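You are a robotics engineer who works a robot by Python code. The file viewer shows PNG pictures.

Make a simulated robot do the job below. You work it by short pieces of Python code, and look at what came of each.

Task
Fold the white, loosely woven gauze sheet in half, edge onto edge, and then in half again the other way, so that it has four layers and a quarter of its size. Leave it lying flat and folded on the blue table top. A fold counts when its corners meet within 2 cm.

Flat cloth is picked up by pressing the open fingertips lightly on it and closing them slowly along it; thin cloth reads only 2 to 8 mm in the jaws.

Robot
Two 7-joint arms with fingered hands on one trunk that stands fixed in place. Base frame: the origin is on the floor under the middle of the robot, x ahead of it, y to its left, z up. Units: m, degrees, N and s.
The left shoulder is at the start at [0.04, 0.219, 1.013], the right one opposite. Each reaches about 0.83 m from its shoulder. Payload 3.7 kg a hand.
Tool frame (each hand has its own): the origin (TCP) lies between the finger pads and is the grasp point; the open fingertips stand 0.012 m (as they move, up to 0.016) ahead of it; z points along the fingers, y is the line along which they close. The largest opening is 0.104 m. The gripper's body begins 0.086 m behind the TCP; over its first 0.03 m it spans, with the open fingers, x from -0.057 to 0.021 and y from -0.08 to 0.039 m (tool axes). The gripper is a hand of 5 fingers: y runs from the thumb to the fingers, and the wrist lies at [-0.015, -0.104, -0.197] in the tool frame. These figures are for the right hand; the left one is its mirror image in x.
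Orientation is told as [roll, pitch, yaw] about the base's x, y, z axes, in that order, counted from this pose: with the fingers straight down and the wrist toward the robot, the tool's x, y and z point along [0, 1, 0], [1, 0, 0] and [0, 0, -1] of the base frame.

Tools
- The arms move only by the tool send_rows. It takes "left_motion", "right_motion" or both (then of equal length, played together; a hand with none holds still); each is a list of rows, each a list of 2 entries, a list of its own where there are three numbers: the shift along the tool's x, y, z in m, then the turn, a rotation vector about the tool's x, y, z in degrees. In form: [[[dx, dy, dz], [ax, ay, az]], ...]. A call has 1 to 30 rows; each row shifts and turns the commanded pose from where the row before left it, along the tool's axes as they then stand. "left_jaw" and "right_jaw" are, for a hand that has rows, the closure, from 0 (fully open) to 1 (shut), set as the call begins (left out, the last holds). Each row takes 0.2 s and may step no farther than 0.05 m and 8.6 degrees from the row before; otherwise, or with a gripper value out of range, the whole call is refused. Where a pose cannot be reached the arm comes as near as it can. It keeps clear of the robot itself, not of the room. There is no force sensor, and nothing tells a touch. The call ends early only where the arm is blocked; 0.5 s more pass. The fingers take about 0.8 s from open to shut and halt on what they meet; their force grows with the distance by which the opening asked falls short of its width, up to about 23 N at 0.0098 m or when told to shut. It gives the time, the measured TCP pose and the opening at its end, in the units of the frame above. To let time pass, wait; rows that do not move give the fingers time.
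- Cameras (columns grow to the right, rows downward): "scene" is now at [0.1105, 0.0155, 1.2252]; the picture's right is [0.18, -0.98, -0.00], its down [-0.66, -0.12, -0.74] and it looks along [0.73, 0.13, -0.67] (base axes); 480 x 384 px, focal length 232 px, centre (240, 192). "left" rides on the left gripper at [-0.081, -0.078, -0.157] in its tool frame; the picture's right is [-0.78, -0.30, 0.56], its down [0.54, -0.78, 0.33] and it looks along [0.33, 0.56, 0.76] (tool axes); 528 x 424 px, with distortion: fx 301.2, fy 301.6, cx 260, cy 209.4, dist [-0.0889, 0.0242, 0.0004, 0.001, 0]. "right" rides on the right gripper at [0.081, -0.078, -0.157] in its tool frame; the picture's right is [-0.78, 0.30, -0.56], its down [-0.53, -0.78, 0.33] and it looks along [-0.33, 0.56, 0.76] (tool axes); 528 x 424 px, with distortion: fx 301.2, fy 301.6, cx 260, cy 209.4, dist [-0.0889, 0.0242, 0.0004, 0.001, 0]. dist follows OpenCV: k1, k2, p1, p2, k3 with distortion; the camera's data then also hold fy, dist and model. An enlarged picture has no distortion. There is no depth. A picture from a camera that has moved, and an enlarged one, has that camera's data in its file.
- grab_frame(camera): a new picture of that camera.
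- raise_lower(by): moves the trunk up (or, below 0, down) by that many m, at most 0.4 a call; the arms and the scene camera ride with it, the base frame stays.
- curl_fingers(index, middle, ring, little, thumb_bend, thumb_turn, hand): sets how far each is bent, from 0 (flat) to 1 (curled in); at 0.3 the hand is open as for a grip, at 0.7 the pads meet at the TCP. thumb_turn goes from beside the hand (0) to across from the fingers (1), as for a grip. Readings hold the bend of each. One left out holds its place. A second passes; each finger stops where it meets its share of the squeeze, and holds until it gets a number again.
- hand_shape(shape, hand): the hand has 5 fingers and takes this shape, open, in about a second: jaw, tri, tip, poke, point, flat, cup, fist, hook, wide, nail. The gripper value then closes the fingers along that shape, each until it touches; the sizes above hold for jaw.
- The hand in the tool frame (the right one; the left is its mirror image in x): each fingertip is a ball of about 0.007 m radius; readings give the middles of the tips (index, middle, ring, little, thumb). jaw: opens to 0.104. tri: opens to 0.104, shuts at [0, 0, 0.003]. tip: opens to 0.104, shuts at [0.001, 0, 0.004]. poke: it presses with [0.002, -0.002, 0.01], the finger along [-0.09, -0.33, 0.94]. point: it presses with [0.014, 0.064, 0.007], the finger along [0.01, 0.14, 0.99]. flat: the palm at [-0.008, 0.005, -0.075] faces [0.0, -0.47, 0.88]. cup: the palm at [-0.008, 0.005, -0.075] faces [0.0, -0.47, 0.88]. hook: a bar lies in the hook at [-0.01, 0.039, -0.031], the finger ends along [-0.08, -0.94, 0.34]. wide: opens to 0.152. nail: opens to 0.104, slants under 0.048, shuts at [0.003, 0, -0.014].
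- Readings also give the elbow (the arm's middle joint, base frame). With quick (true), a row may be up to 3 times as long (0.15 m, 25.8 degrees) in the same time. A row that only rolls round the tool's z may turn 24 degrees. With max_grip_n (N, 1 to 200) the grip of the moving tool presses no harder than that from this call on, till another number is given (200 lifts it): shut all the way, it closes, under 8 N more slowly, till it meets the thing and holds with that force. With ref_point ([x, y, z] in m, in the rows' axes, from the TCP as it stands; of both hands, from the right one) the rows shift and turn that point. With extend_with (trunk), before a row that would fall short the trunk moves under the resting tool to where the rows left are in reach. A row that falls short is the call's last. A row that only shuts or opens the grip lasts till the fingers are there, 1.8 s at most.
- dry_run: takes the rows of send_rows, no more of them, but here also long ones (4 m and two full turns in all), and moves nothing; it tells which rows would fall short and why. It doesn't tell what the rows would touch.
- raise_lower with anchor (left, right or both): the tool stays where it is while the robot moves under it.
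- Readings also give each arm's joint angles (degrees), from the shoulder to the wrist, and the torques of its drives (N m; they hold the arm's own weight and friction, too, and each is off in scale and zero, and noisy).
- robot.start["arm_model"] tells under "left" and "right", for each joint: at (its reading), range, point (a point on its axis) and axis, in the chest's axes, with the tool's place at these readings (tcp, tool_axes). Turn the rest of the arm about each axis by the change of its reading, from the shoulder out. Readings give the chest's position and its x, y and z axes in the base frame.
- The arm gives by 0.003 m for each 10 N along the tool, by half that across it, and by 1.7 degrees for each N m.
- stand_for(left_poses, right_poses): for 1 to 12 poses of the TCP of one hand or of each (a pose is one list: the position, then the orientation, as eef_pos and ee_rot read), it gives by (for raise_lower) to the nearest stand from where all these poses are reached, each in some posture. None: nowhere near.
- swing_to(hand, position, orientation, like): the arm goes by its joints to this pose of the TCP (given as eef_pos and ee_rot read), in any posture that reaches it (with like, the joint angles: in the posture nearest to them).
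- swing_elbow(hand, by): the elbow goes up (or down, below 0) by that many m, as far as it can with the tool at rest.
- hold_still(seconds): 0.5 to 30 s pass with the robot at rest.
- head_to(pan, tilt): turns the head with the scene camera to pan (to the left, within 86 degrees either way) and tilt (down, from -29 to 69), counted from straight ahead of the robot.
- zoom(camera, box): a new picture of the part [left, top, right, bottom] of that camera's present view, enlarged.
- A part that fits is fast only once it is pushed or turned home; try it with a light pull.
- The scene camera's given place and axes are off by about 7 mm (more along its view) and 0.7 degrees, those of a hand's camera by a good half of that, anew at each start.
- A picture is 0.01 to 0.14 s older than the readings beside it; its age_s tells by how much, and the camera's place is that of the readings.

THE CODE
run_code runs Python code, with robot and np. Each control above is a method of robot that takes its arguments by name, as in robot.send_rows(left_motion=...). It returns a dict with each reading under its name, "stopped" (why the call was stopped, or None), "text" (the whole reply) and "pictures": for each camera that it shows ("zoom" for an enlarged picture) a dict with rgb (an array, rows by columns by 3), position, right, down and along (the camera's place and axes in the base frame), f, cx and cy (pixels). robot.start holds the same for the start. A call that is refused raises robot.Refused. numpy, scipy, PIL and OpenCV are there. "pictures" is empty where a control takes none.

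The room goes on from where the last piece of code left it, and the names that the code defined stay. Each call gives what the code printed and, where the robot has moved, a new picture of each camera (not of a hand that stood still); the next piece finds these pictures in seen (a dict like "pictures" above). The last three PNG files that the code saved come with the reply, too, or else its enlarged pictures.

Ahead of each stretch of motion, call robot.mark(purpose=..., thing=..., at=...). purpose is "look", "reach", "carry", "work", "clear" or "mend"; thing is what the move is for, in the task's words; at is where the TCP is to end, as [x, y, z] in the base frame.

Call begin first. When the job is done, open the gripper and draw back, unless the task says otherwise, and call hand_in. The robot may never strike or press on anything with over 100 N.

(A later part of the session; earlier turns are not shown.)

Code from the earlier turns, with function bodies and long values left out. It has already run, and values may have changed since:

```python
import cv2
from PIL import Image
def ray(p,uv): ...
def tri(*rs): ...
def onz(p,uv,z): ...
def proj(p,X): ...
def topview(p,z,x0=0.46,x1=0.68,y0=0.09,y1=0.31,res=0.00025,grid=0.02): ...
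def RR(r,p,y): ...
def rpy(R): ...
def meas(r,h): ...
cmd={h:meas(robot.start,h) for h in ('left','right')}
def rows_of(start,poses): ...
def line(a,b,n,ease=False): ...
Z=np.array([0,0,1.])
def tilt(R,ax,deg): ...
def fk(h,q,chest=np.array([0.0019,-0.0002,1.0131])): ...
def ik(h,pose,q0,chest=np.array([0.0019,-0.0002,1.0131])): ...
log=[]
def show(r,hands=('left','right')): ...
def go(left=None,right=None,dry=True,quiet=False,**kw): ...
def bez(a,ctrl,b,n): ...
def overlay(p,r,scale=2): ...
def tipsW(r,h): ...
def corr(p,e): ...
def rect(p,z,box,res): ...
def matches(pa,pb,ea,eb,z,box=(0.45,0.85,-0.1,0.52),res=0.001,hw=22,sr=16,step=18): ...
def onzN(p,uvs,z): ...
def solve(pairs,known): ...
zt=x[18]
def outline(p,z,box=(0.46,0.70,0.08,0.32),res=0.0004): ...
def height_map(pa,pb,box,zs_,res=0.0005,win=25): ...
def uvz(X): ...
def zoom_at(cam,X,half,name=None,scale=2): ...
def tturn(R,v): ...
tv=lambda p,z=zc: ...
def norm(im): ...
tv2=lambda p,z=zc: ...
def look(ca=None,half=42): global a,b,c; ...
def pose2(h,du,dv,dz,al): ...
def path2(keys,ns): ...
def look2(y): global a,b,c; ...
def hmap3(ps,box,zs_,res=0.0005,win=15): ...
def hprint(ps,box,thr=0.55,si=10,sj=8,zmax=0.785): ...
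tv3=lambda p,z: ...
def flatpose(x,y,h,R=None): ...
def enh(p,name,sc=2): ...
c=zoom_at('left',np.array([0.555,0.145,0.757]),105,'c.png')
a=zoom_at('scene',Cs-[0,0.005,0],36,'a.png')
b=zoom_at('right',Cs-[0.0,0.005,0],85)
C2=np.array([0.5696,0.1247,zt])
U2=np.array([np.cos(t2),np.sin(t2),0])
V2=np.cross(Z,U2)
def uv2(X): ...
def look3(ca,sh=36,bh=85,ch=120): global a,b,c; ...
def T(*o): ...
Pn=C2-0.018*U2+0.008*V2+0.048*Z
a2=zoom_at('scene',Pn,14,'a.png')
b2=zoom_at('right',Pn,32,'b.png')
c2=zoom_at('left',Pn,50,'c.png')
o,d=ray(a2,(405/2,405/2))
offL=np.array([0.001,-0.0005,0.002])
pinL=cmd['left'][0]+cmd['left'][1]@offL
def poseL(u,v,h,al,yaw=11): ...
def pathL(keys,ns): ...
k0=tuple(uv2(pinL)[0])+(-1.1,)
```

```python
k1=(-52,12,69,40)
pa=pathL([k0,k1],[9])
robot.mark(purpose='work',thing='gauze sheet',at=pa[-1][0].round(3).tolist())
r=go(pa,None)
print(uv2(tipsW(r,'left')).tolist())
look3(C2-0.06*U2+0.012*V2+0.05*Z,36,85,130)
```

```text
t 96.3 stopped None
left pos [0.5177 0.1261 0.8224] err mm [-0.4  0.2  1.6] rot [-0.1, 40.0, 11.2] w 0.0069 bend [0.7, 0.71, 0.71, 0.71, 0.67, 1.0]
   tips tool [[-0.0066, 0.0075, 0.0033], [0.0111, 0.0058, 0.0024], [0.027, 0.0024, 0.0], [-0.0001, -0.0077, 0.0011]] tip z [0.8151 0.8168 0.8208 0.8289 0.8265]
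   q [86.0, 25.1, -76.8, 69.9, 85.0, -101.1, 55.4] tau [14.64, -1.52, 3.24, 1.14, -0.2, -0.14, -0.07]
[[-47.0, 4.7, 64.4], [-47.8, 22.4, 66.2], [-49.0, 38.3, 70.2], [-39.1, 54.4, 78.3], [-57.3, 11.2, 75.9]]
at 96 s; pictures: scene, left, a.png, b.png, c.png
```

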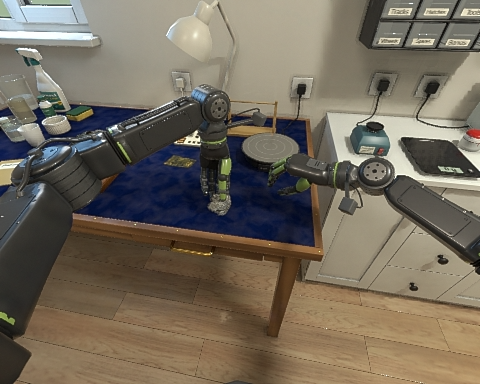

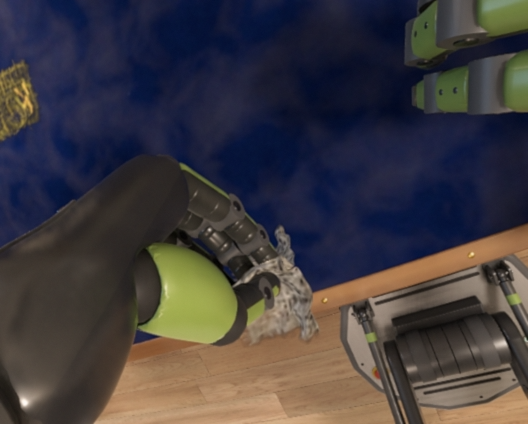

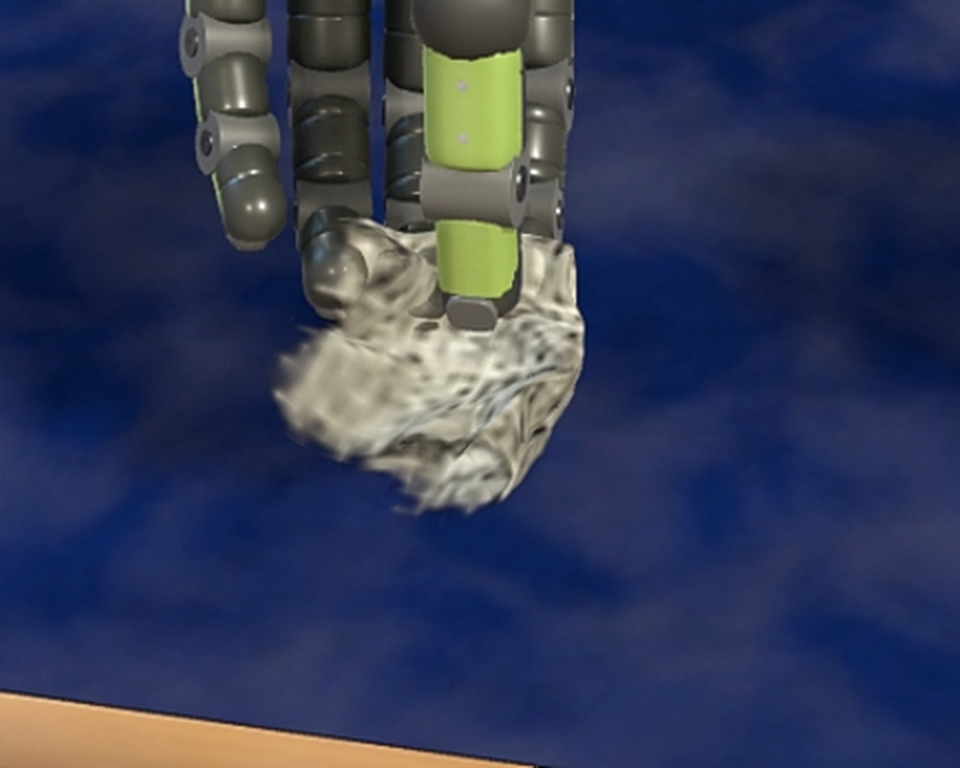

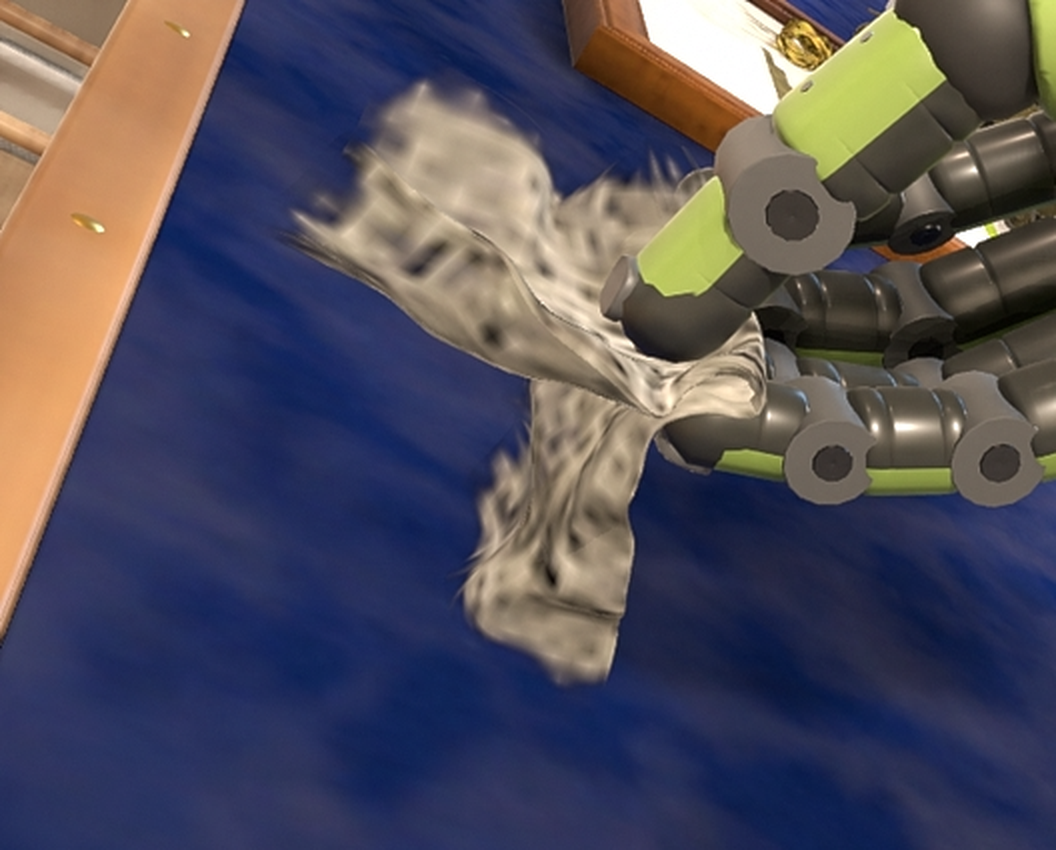

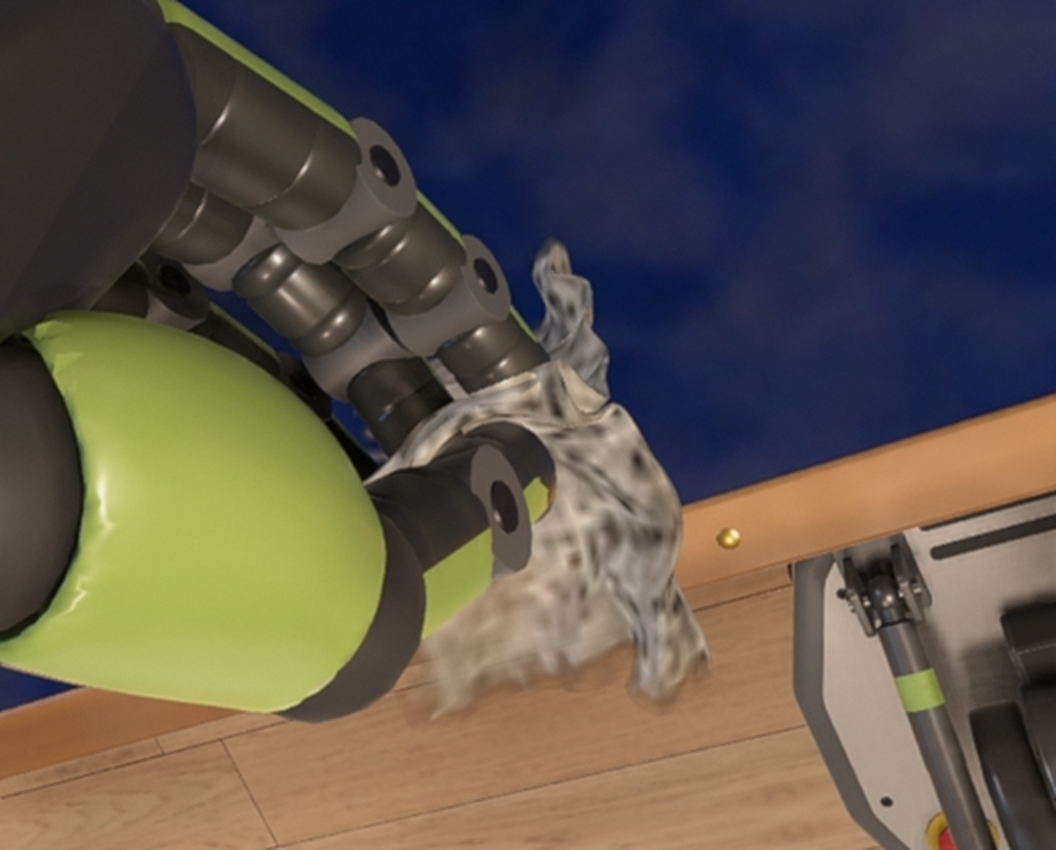

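```python
print('far crease end',T((b,(605,682)),(c,(552,240))))
print('far crease mid',T((b,(624,612)),(c,(590,285))))
for uv in ((465,605),(560,683),(490,480)):
    o,d=ray(b,np.array(uv)/2);print(uv,[uv2(o+d*((C2+v*V2-o)@V2)/(d@V2))[0].tolist() for v in (0.005,0.02,0.035)])
print('near top corner',T((a,(277,397)),(b,(424,82)),(c,(433,718))))
print('near foot',T((a,(505,500)),(b,(282,235)),(c,(706,660))))
a2=zoom_at('scene',C2-0.08*U2+0.018*V2+0.07*Z,18,'a.png');b2=zoom_at('right',C2-0.085*U2+0.015*V2+0.075*Z,36,'b.png')
```

```text
far crease end (array([-40.5,  -1.6,  22. ]), array([0.2, 0.2]))
far crease mid (array([-48.2,  -8.1,  38.7]), array([0.4, 0.4]))
(465, 605) [[-61.5, 5.0, 23.8], [-54.4, 20.0, 14.7], [-47.3, 35.0, 5.6]]
(560, 683) [[-42.6, 5.0, 15.3], [-34.3, 20.0, 5.6], [-26.0, 35.0, -4.1]]
(490, 480) [[-67.8, 5.0, 44.4], [-61.2, 20.0, 36.7], [-54.5, 35.0, 28.9]]
near top corner (array([-87. ,  45.2,  77.9]), array([1.1, 1.2, 1.1]))
near foot (array([-104. ,    4.5,   66.6]), array([0.8, 0.5, 0.7]))
at 96 s; pictures: a.png, b.png
```

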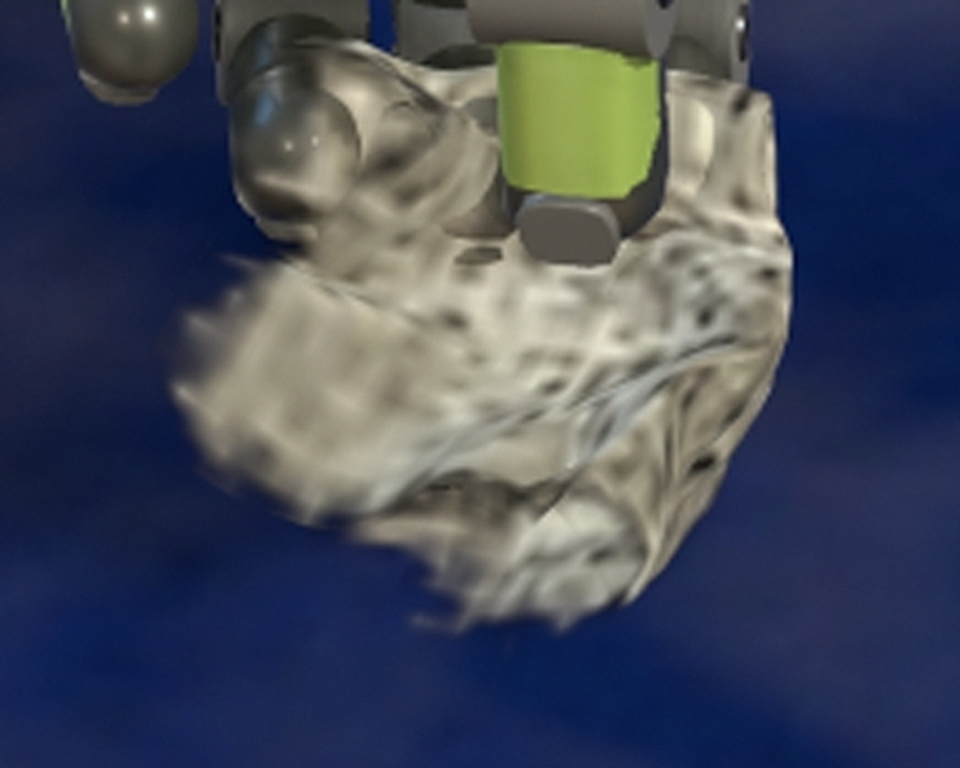

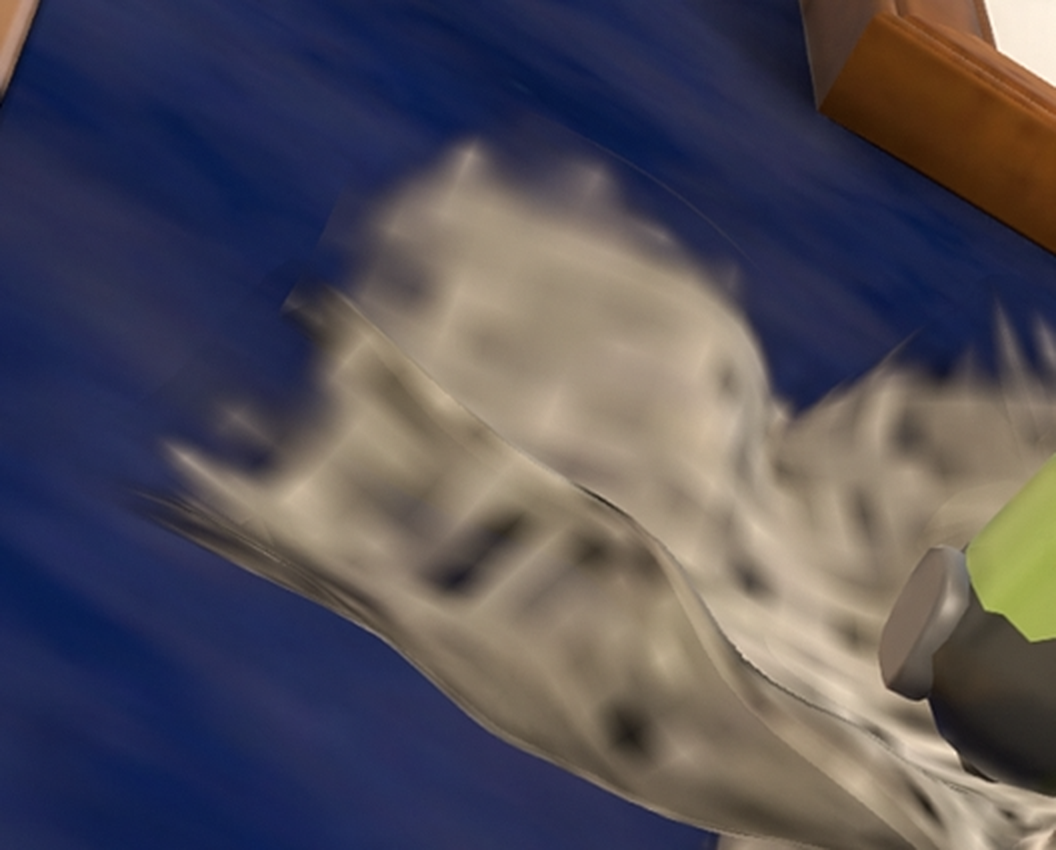

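```python
pA,RA=meas(log[-2],'left');pB,RB=meas(log[-1],'left')
W=lambda u,v,h:C2+(u*U2+v*V2+h*Z)*0.001
mv=lambda X:pB+RB@(RA.T@(X-pA))
A1,A2=mv(W(-6.1,16.0,36.0)),mv(W(-25.4,14.3,54.0));dA=(A2-A1)/np.linalg.norm(A2-A1)
X,e=tri((A1,dA),ray(a2,(413/2,622/2)));print('lower corner',uv2(X),e,proj(b2,X)*2,proj(c,X)*2)
for nm,p in (('top corner',(-11.2,36,59)),('foot',(-21.5,-5.5,43.4)),('tuft',(-20.9,4.5,53.9))):
    Y=mv(W(*p));print(nm,uv2(Y),proj(a2,Y)*2,proj(b2,Y)*2)
print('sliver',T((a2,(413,622)),(b2,(135,495))),'smalltuft',T((a2,(413,622)),(b2,(225,412))),T((a2,(563,630)),(b2,(168,443))))
print('top edge tuft',T((a2,(312,525)),(b2,(290,305))))
c2=zoom_at('left',C2-0.09*U2+0.018*V2+0.07*Z,60,'c.png')
```

```text
lower corner [[-95.6  26.2  56. ]] [np.float64(0.00011497929819888866), np.float64(0.00011497929819884719)] [[170.8035 529.5094]] [[572.7422 632.2836]]
top corner [[-84.8  45.9  79.7]] [[182.7983 359.3273]] [[498.5496 133.5212]]
foot [[-102.4    4.3   74.5]] [[642.6837 534.0513]] [[242.4291 379.5834]]
tuft [[-95.2  14.3  82.1]] [[527.5465 417.5145]] [[425.1464 242.2473]]
sliver (array([-97.6,  26.1,  57.5]), array([0.5, 0.5])) smalltuft (array([-97.9,  25.9,  62.3]), array([2.5, 2.5])) (array([-103. ,   11.9,   65.3]), array([1.7, 1.7]))
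top edge tuft (array([-93.7,  34.7,  67.8]), array([0.5, 0.5]))
at 96 s; pictures: c.png
```

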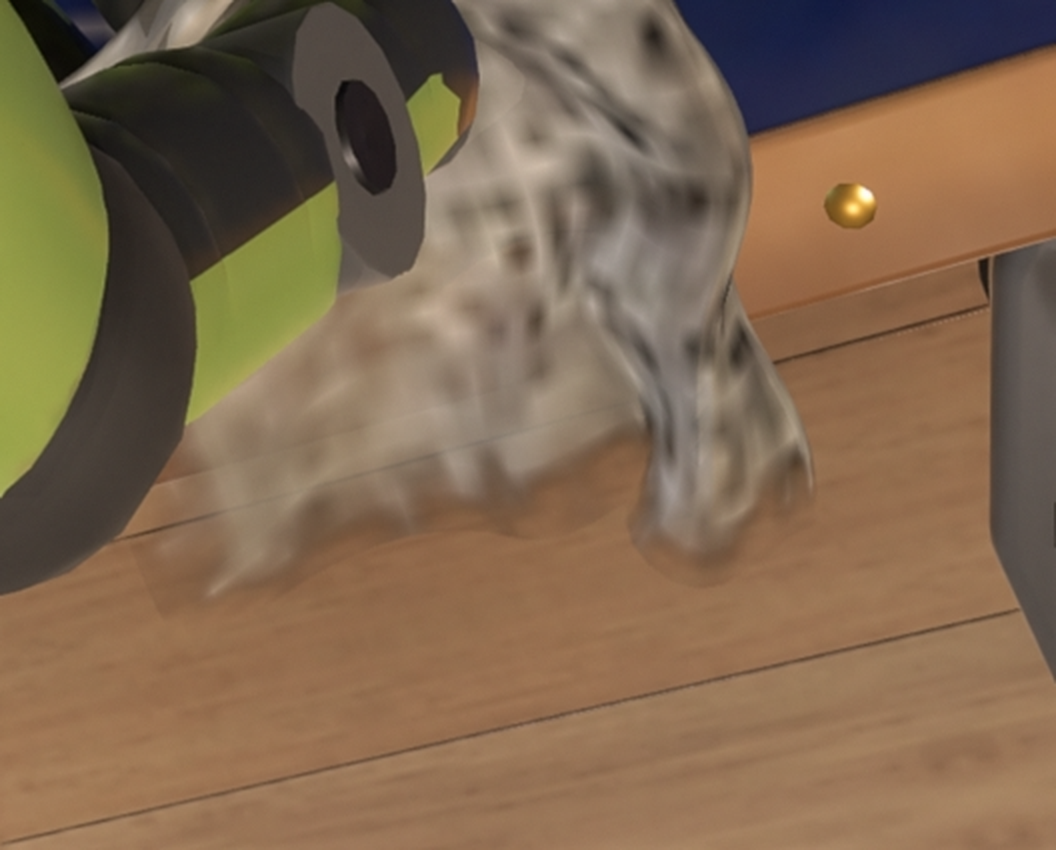

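```python
keys=[k1,(-51,12,54,40),(-44,12,48.5,40),(-30,12,44.5,40),(-15,12,37,40)]
pa=pathL(keys,[2,2,2,2])
robot.mark(purpose='work',thing='gauze sheet',at=pa[-1][0].round(3).tolist())
r=go(pa,None)
print(uv2(tipsW(r,'left')).tolist())
look3(W(-35,15,22),32,80,130)
```

```text
t 98.4 stopped None
left pos [0.554  0.131  0.7917] err mm [-0.4 -2.   2.9] rot [-0.1, 40.0, 11.2] w 0.0069 bend [0.7, 0.71, 0.71, 0.71, 0.67, 1.0]
   tips tool [[-0.0066, 0.0075, 0.0033], [0.0111, 0.0058, 0.0024], [0.027, 0.0024, 0.0], [-0.0001, -0.0077, 0.0011]] tip z [0.7844 0.7861 0.7901 0.7982 0.7958]
   q [84.3, 19.7, -77.8, 55.9, 81.9, -97.4, 46.6] tau [15.35, -0.49, 2.82, 2.07, -0.19, 0.0, -0.01]
[[-10.5, 2.6, 33.7], [-11.3, 20.3, 35.5], [-12.4, 36.2, 39.5], [-2.5, 52.3, 47.6], [-20.7, 9.0, 45.2]]
at 98 s; pictures: scene, left, a.png, b.png, c.png
```

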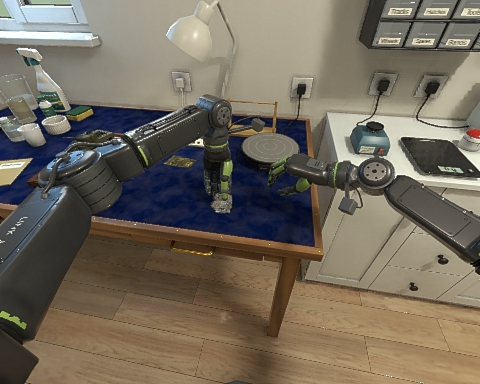

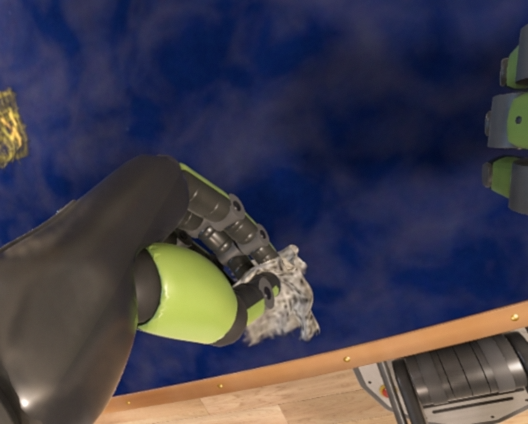

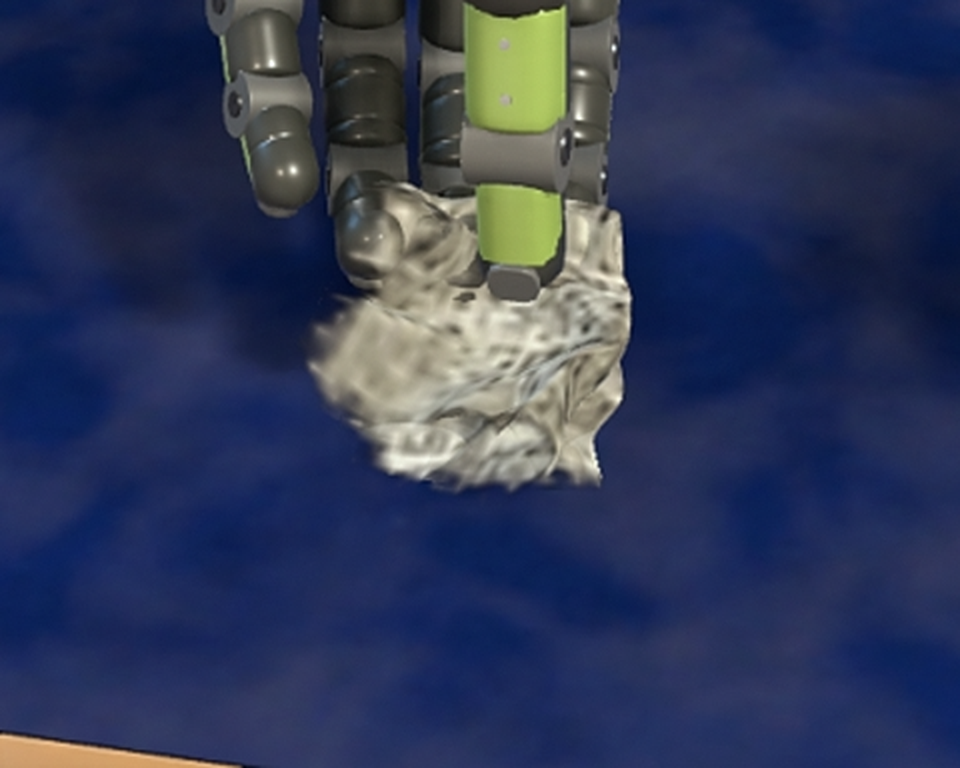

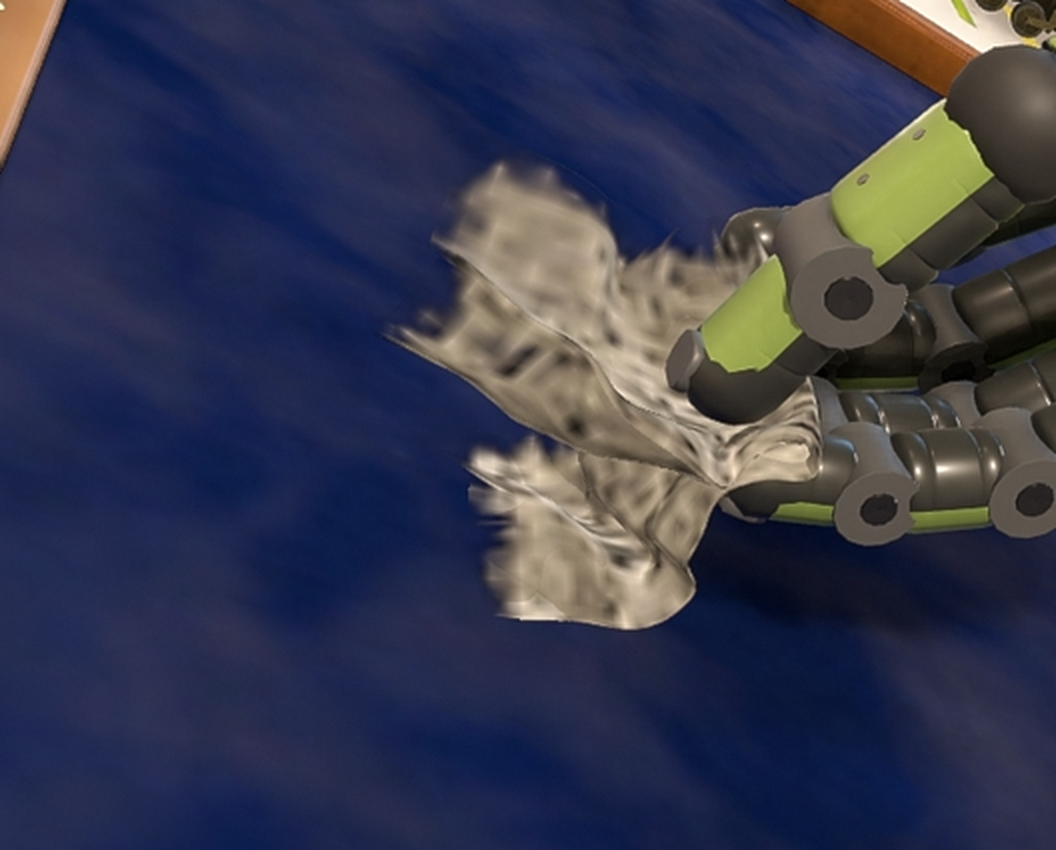

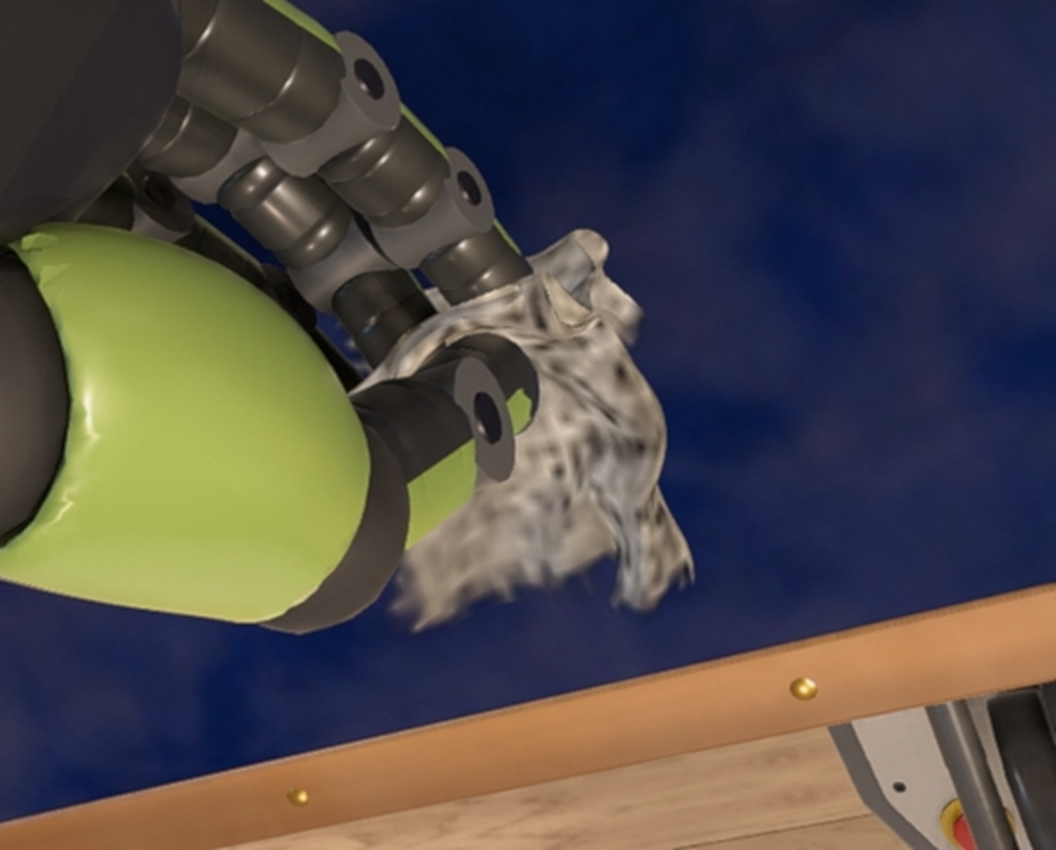

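```python
print(cmd)
look3(W(-25,12,15),40,110,150)
```

```text
{'left': (array([0.5544, 0.133 , 0.7888]), array([[-0.1908,  0.752 , -0.631 ],
       [ 0.9816,  0.1462, -0.1226],
       [ 0.    , -0.6428, -0.766 ]])), 'right': (array([ 0.575, -0.005,  0.83 ]), array([[-0.9397,  0.2802,  0.1962],
       [ 0.342 ,  0.7698,  0.539 ],
       [ 0.    ,  0.5736, -0.8192]]))}
at 98 s; pictures: a.png, b.png, c.png
```

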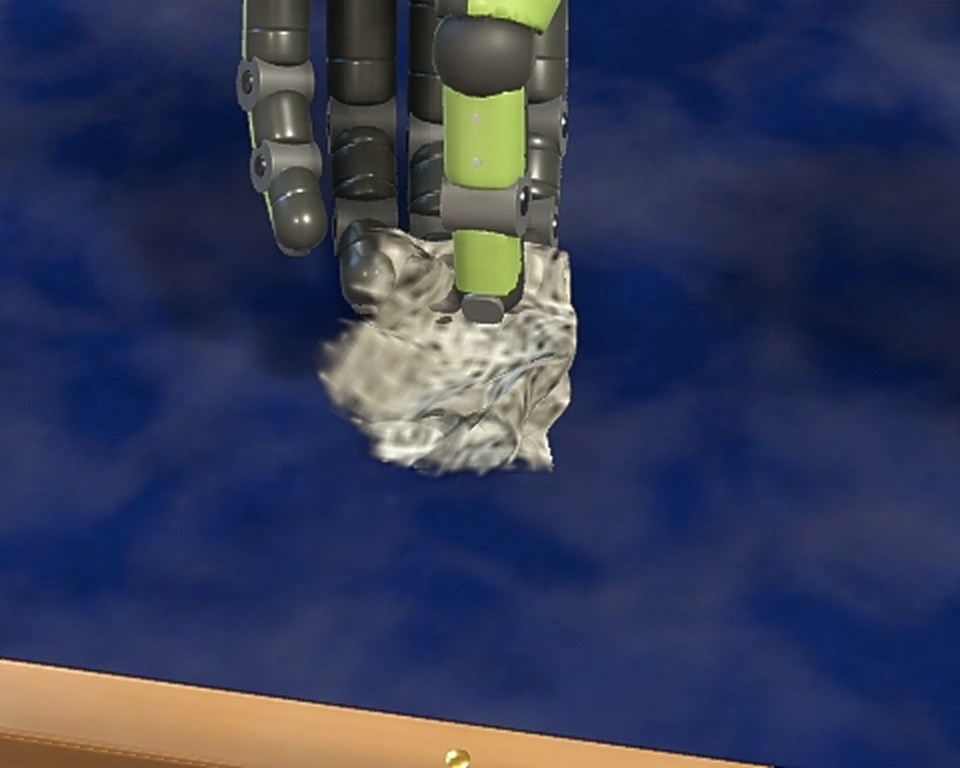

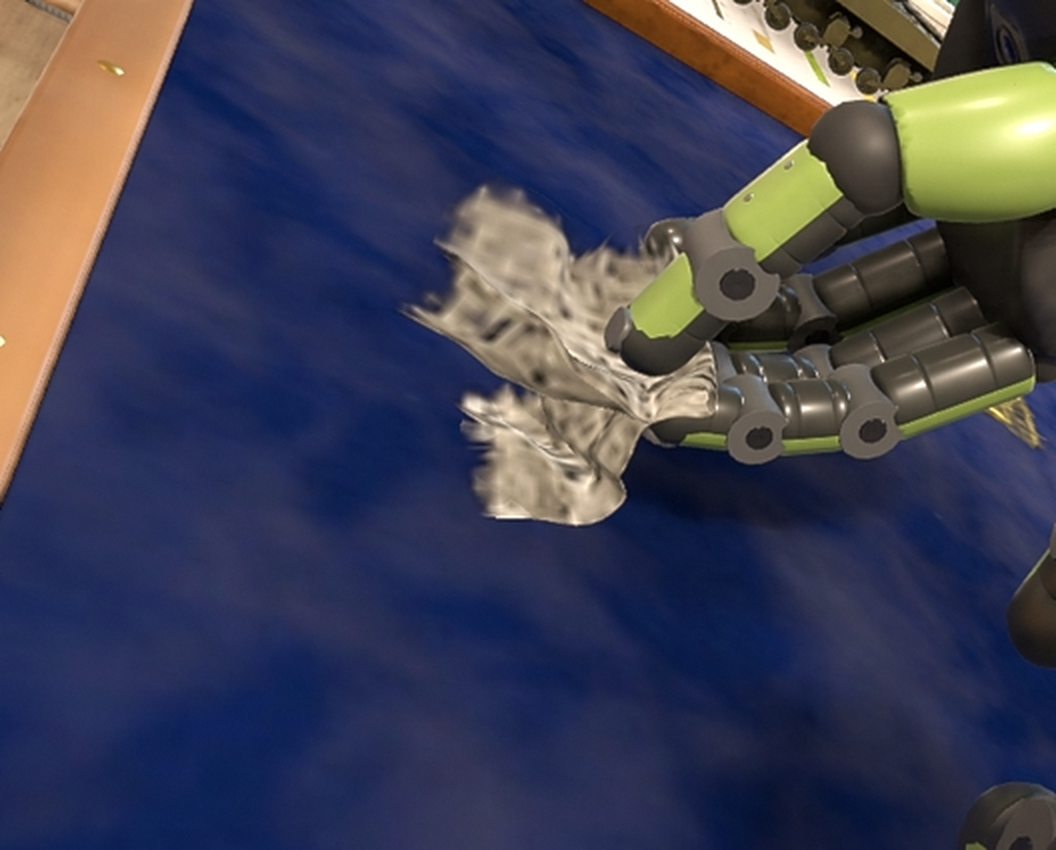

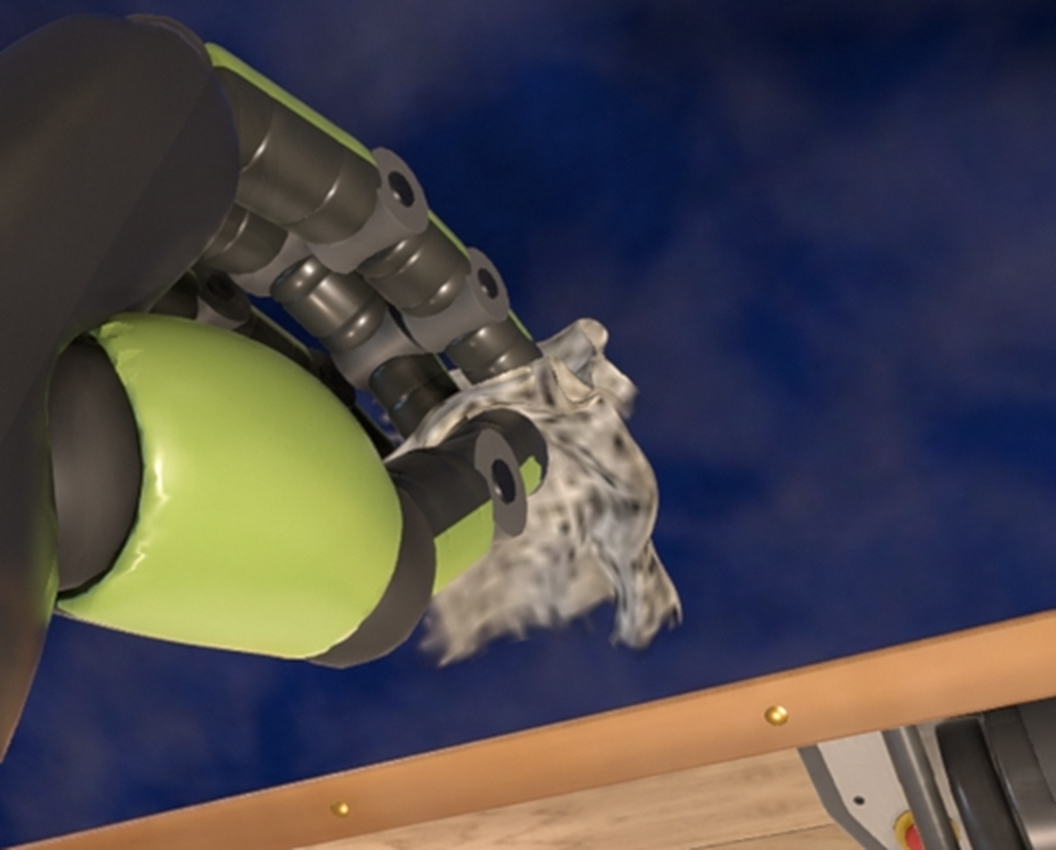

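```python
robot.mark(purpose="work",thing="gauze sheet",at=list(map(float,poseL(10,12,17,40)[0])))
r=go(pathL([(-15,12,37,40),(-2,12,28,40),(10,12,17,40)],[4,4]))
look3(W(-15,14,10),40,110,150)
```

```text
t 100.4 stopped None
left pos [0.5787 0.1371 0.7718] err mm [-0.3 -0.6  3. ] rot [0.0, 40.0, 11.2] w 0.0069 bend [0.7, 0.71, 0.71, 0.71, 0.67, 1.0]
   tips tool [[-0.0066, 0.0075, 0.0033], [0.0111, 0.0058, 0.0024], [0.027, 0.0024, 0.0], [-0.0001, -0.0077, 0.0011]] tip z [0.7645 0.7662 0.7703 0.7784 0.7759]
   q [83.8, 14.3, -78.3, 42.4, 80.3, -94.6, 38.6] tau [16.16, -1.1, 2.13, 2.08, -0.17, -0.07, 0.0]
at 101 s; pictures: scene, left, a.png, b.png, c.png
```

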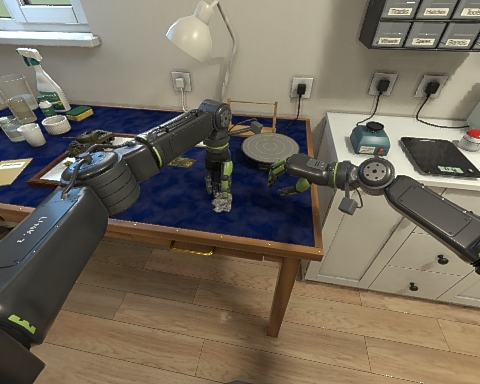

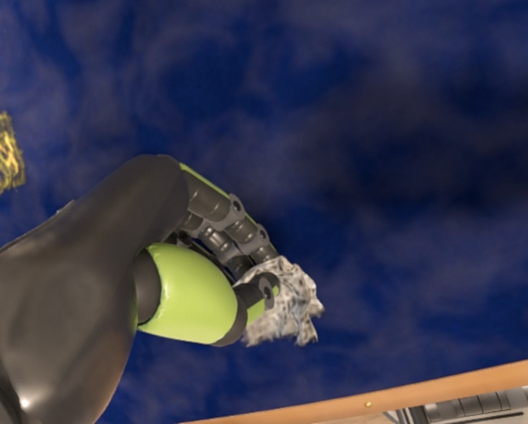

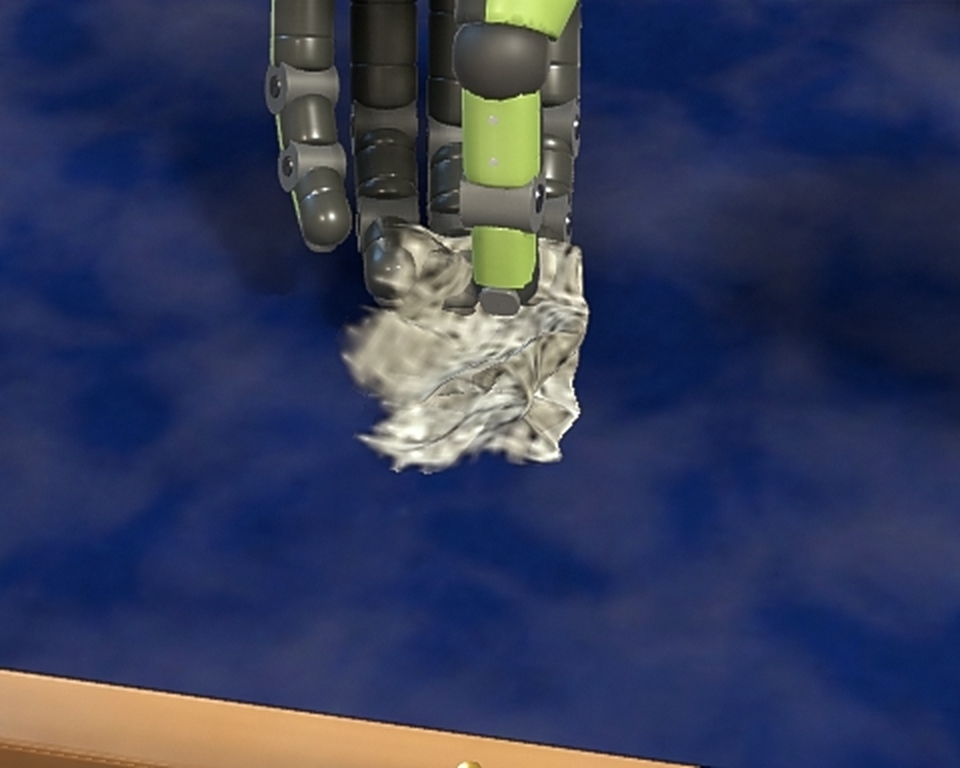

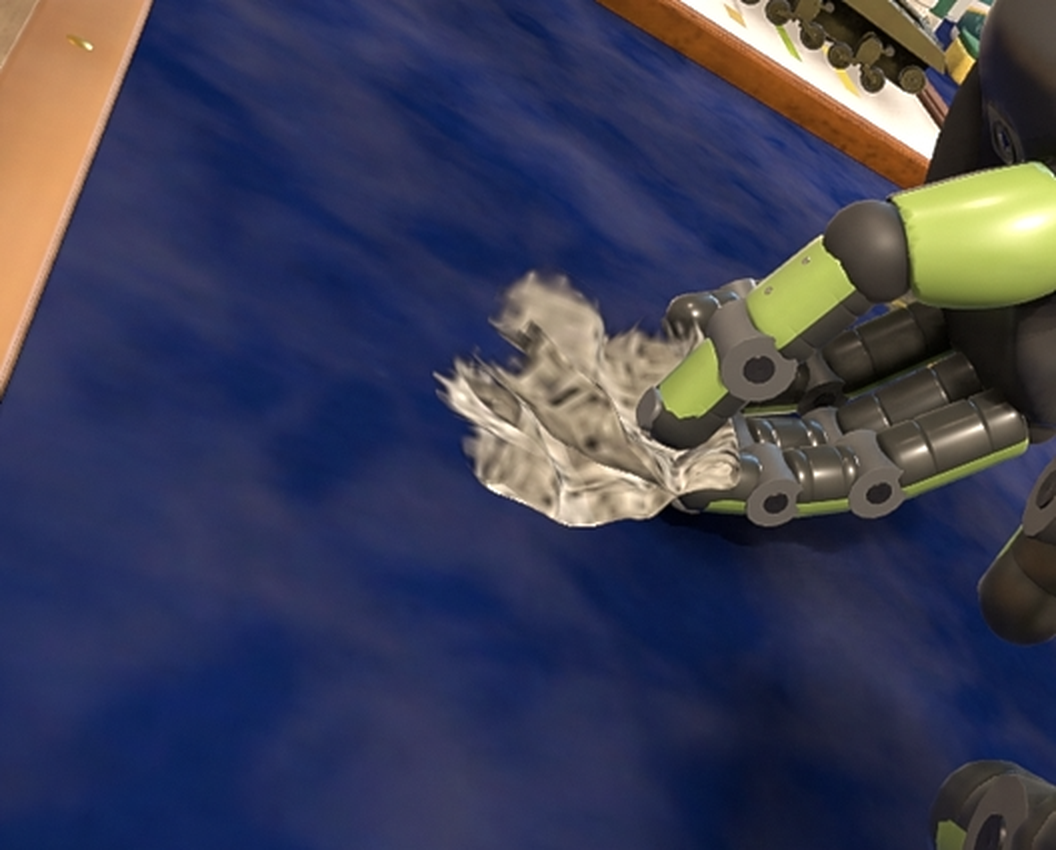

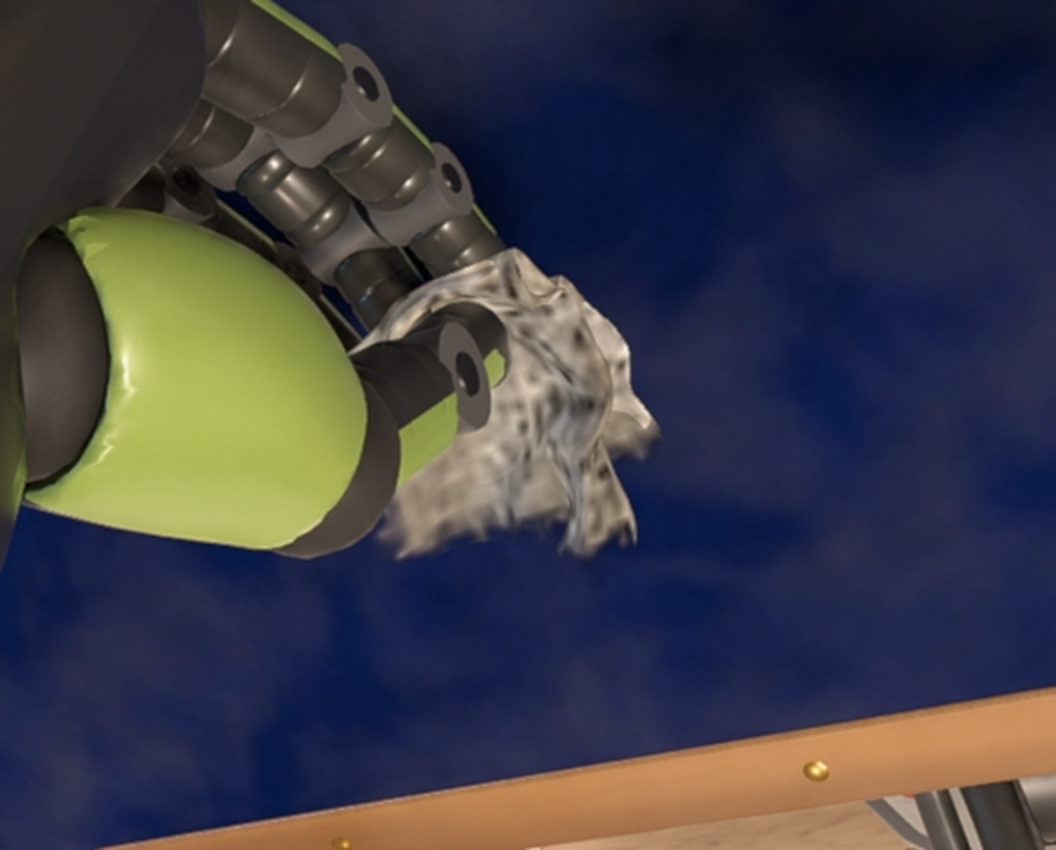

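```python
look3(W(-15,18,10),26,62,75)
for p,n in ((a,'a.png'),(b,'b.png'),(c,'c.png')): print(p['position'],p['f'],p['rgb'].shape)
```

```text
[0.1088 0.0081 1.2243] 2139.8 (384, 480, 3)
[ 0.4478 -0.1216  0.9104] 1224.4 (425, 528, 3)
[0.6378 0.0661 0.9337] 1019.7 (425, 528, 3)
at 101 s; pictures: a.png, b.png, c.png
```

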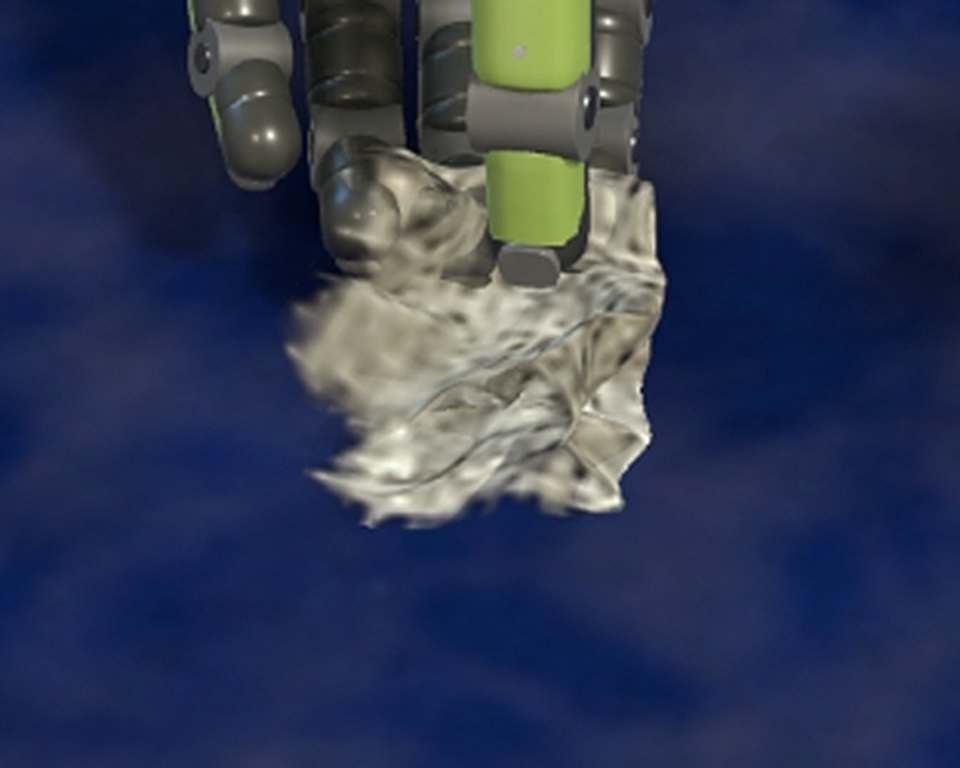

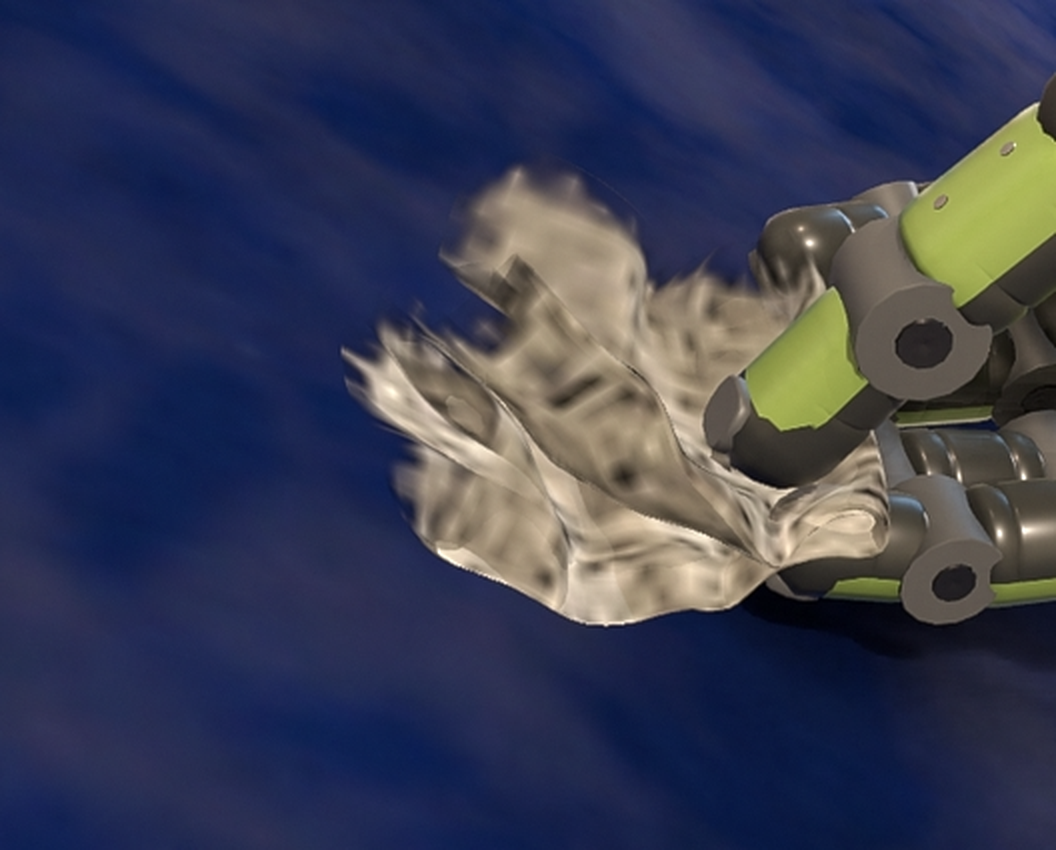

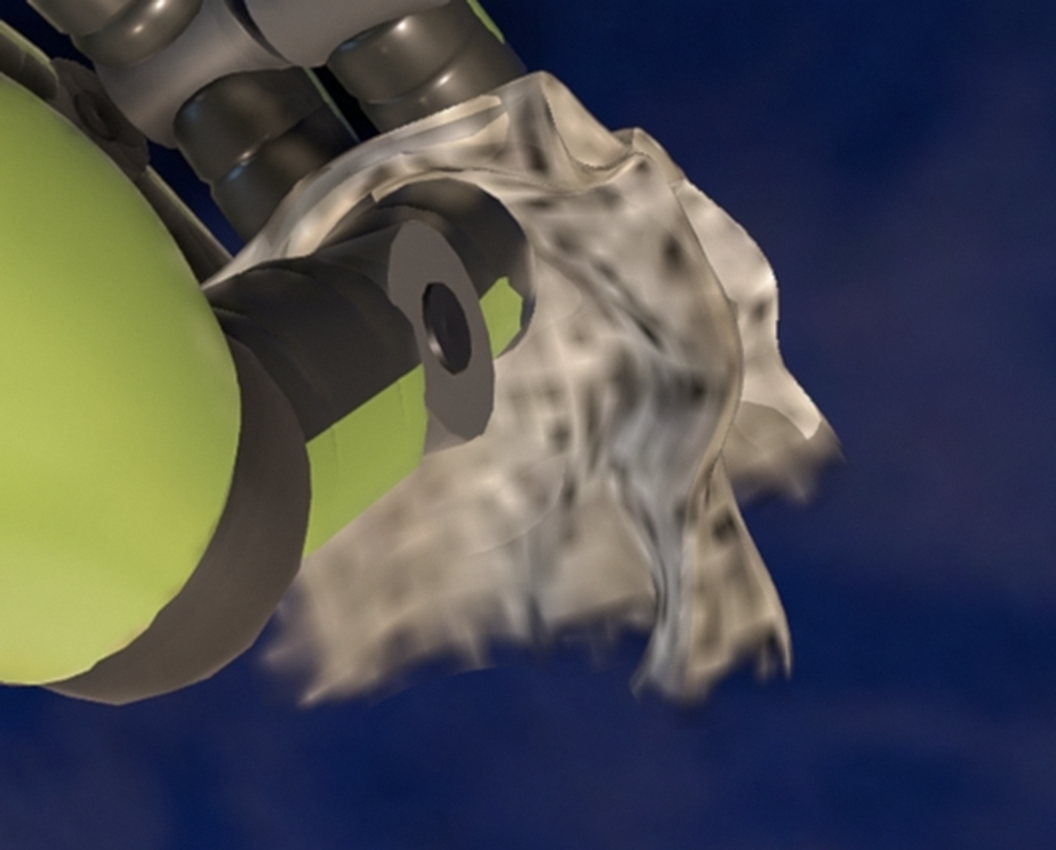

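```python
print('neartop',T((a,(290,348)),(b,(517,170)),(c,(262,660))))
print('neartop2',T((a,(322,400)),(b,(443,255)),(c,(305,703))))
print('near spike',T((a,(308,475)),(b,(415,310)),(c,(637,690))))
print('near spike b',T((a,(368,524)),(b,(343,350)),(c,(788,675))))
print('far crease end',T((a,(620,505)),(b,(440,555)),(c,(843,458))))
print('far bend',T((a,(650,440)),(b,(590,625)),(c,(775,290))))
print('ridge crease end',T((a,(652,185)),(b,(885,550)),(c,(545,73))))
print('pinch',uv2(np.array(tipsW(log[-1],'left'))))
```

```text
neartop (array([-18.8,  47.5,  25.6]), array([1.8, 1.9, 1.6]))
neartop2 (array([-24.5,  44.5,  18.6]), array([3.1, 4. , 6. ]))
near spike (array([-37.1,  31.9,  14.8]), array([10.9,  6.3,  9.4]))
near spike b (array([-45.2,  21.8,  11.8]), array([12. ,  4.5, 10.9]))
far crease end (array([-33.3,  -4. ,   5.4]), array([1.4, 2. , 1.3]))
far bend (array([-16.2,  -8.2,   3.3]), array([2.1, 3.2, 1.7]))
ridge crease end (array([16.6, -8.2, 23.5]), array([0.7, 0.1, 0.8]))
pinch [[14.9  3.8 13.8]
 [14.2 21.5 15.6]
 [13.  37.4 19.6]
 [22.9 53.6 27.7]
 [ 4.7 10.3 25.3]]
at 101 s; pictures: none, as the robot has not moved
```

```python
def epi(src,pts,dsts,names,hs=(0,10,20,30)):
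    cols=[(255,0,0),(0,255,0),(255,255,0),(0,255,255),(255,0,255),(255,128,0),(128,128,255)]
    for d,n in zip(dsts,names):
        im=np.array(Image.fromarray(d['rgb']).resize((d['rgb'].shape[1]*2,d['rgb'].shape[0]*2),Image.LANCZOS))
        for k,uv in enumerate(pts):
            P=np.array([onz(src,np.array(uv)/2,zt+h/1000) for h in hs]).reshape(-1,3)
            q=(proj(d,P)*2).astype(int)
            for i in range(len(q)-1): cv2.line(im,tuple(map(int,q[i])),tuple(map(int,q[i+1])),cols[k%7],1)
            for i,h in enumerate(hs): cv2.circle(im,tuple(map(int,q[i])),3,cols[k%7],-1);cv2.putText(im,str(h),(int(q[i][0])+4,int(q[i][1])-4),0,0.4,cols[k%7],1)
        Image.fromarray(im).save(n)
epi(c,[(637,690),(690,702),(788,675),(600,630),(305,703),(262,660),(740,500)],[a,b],['a.png','b.png'])
```

```text
at 101 s; pictures: a.png, b.png
```

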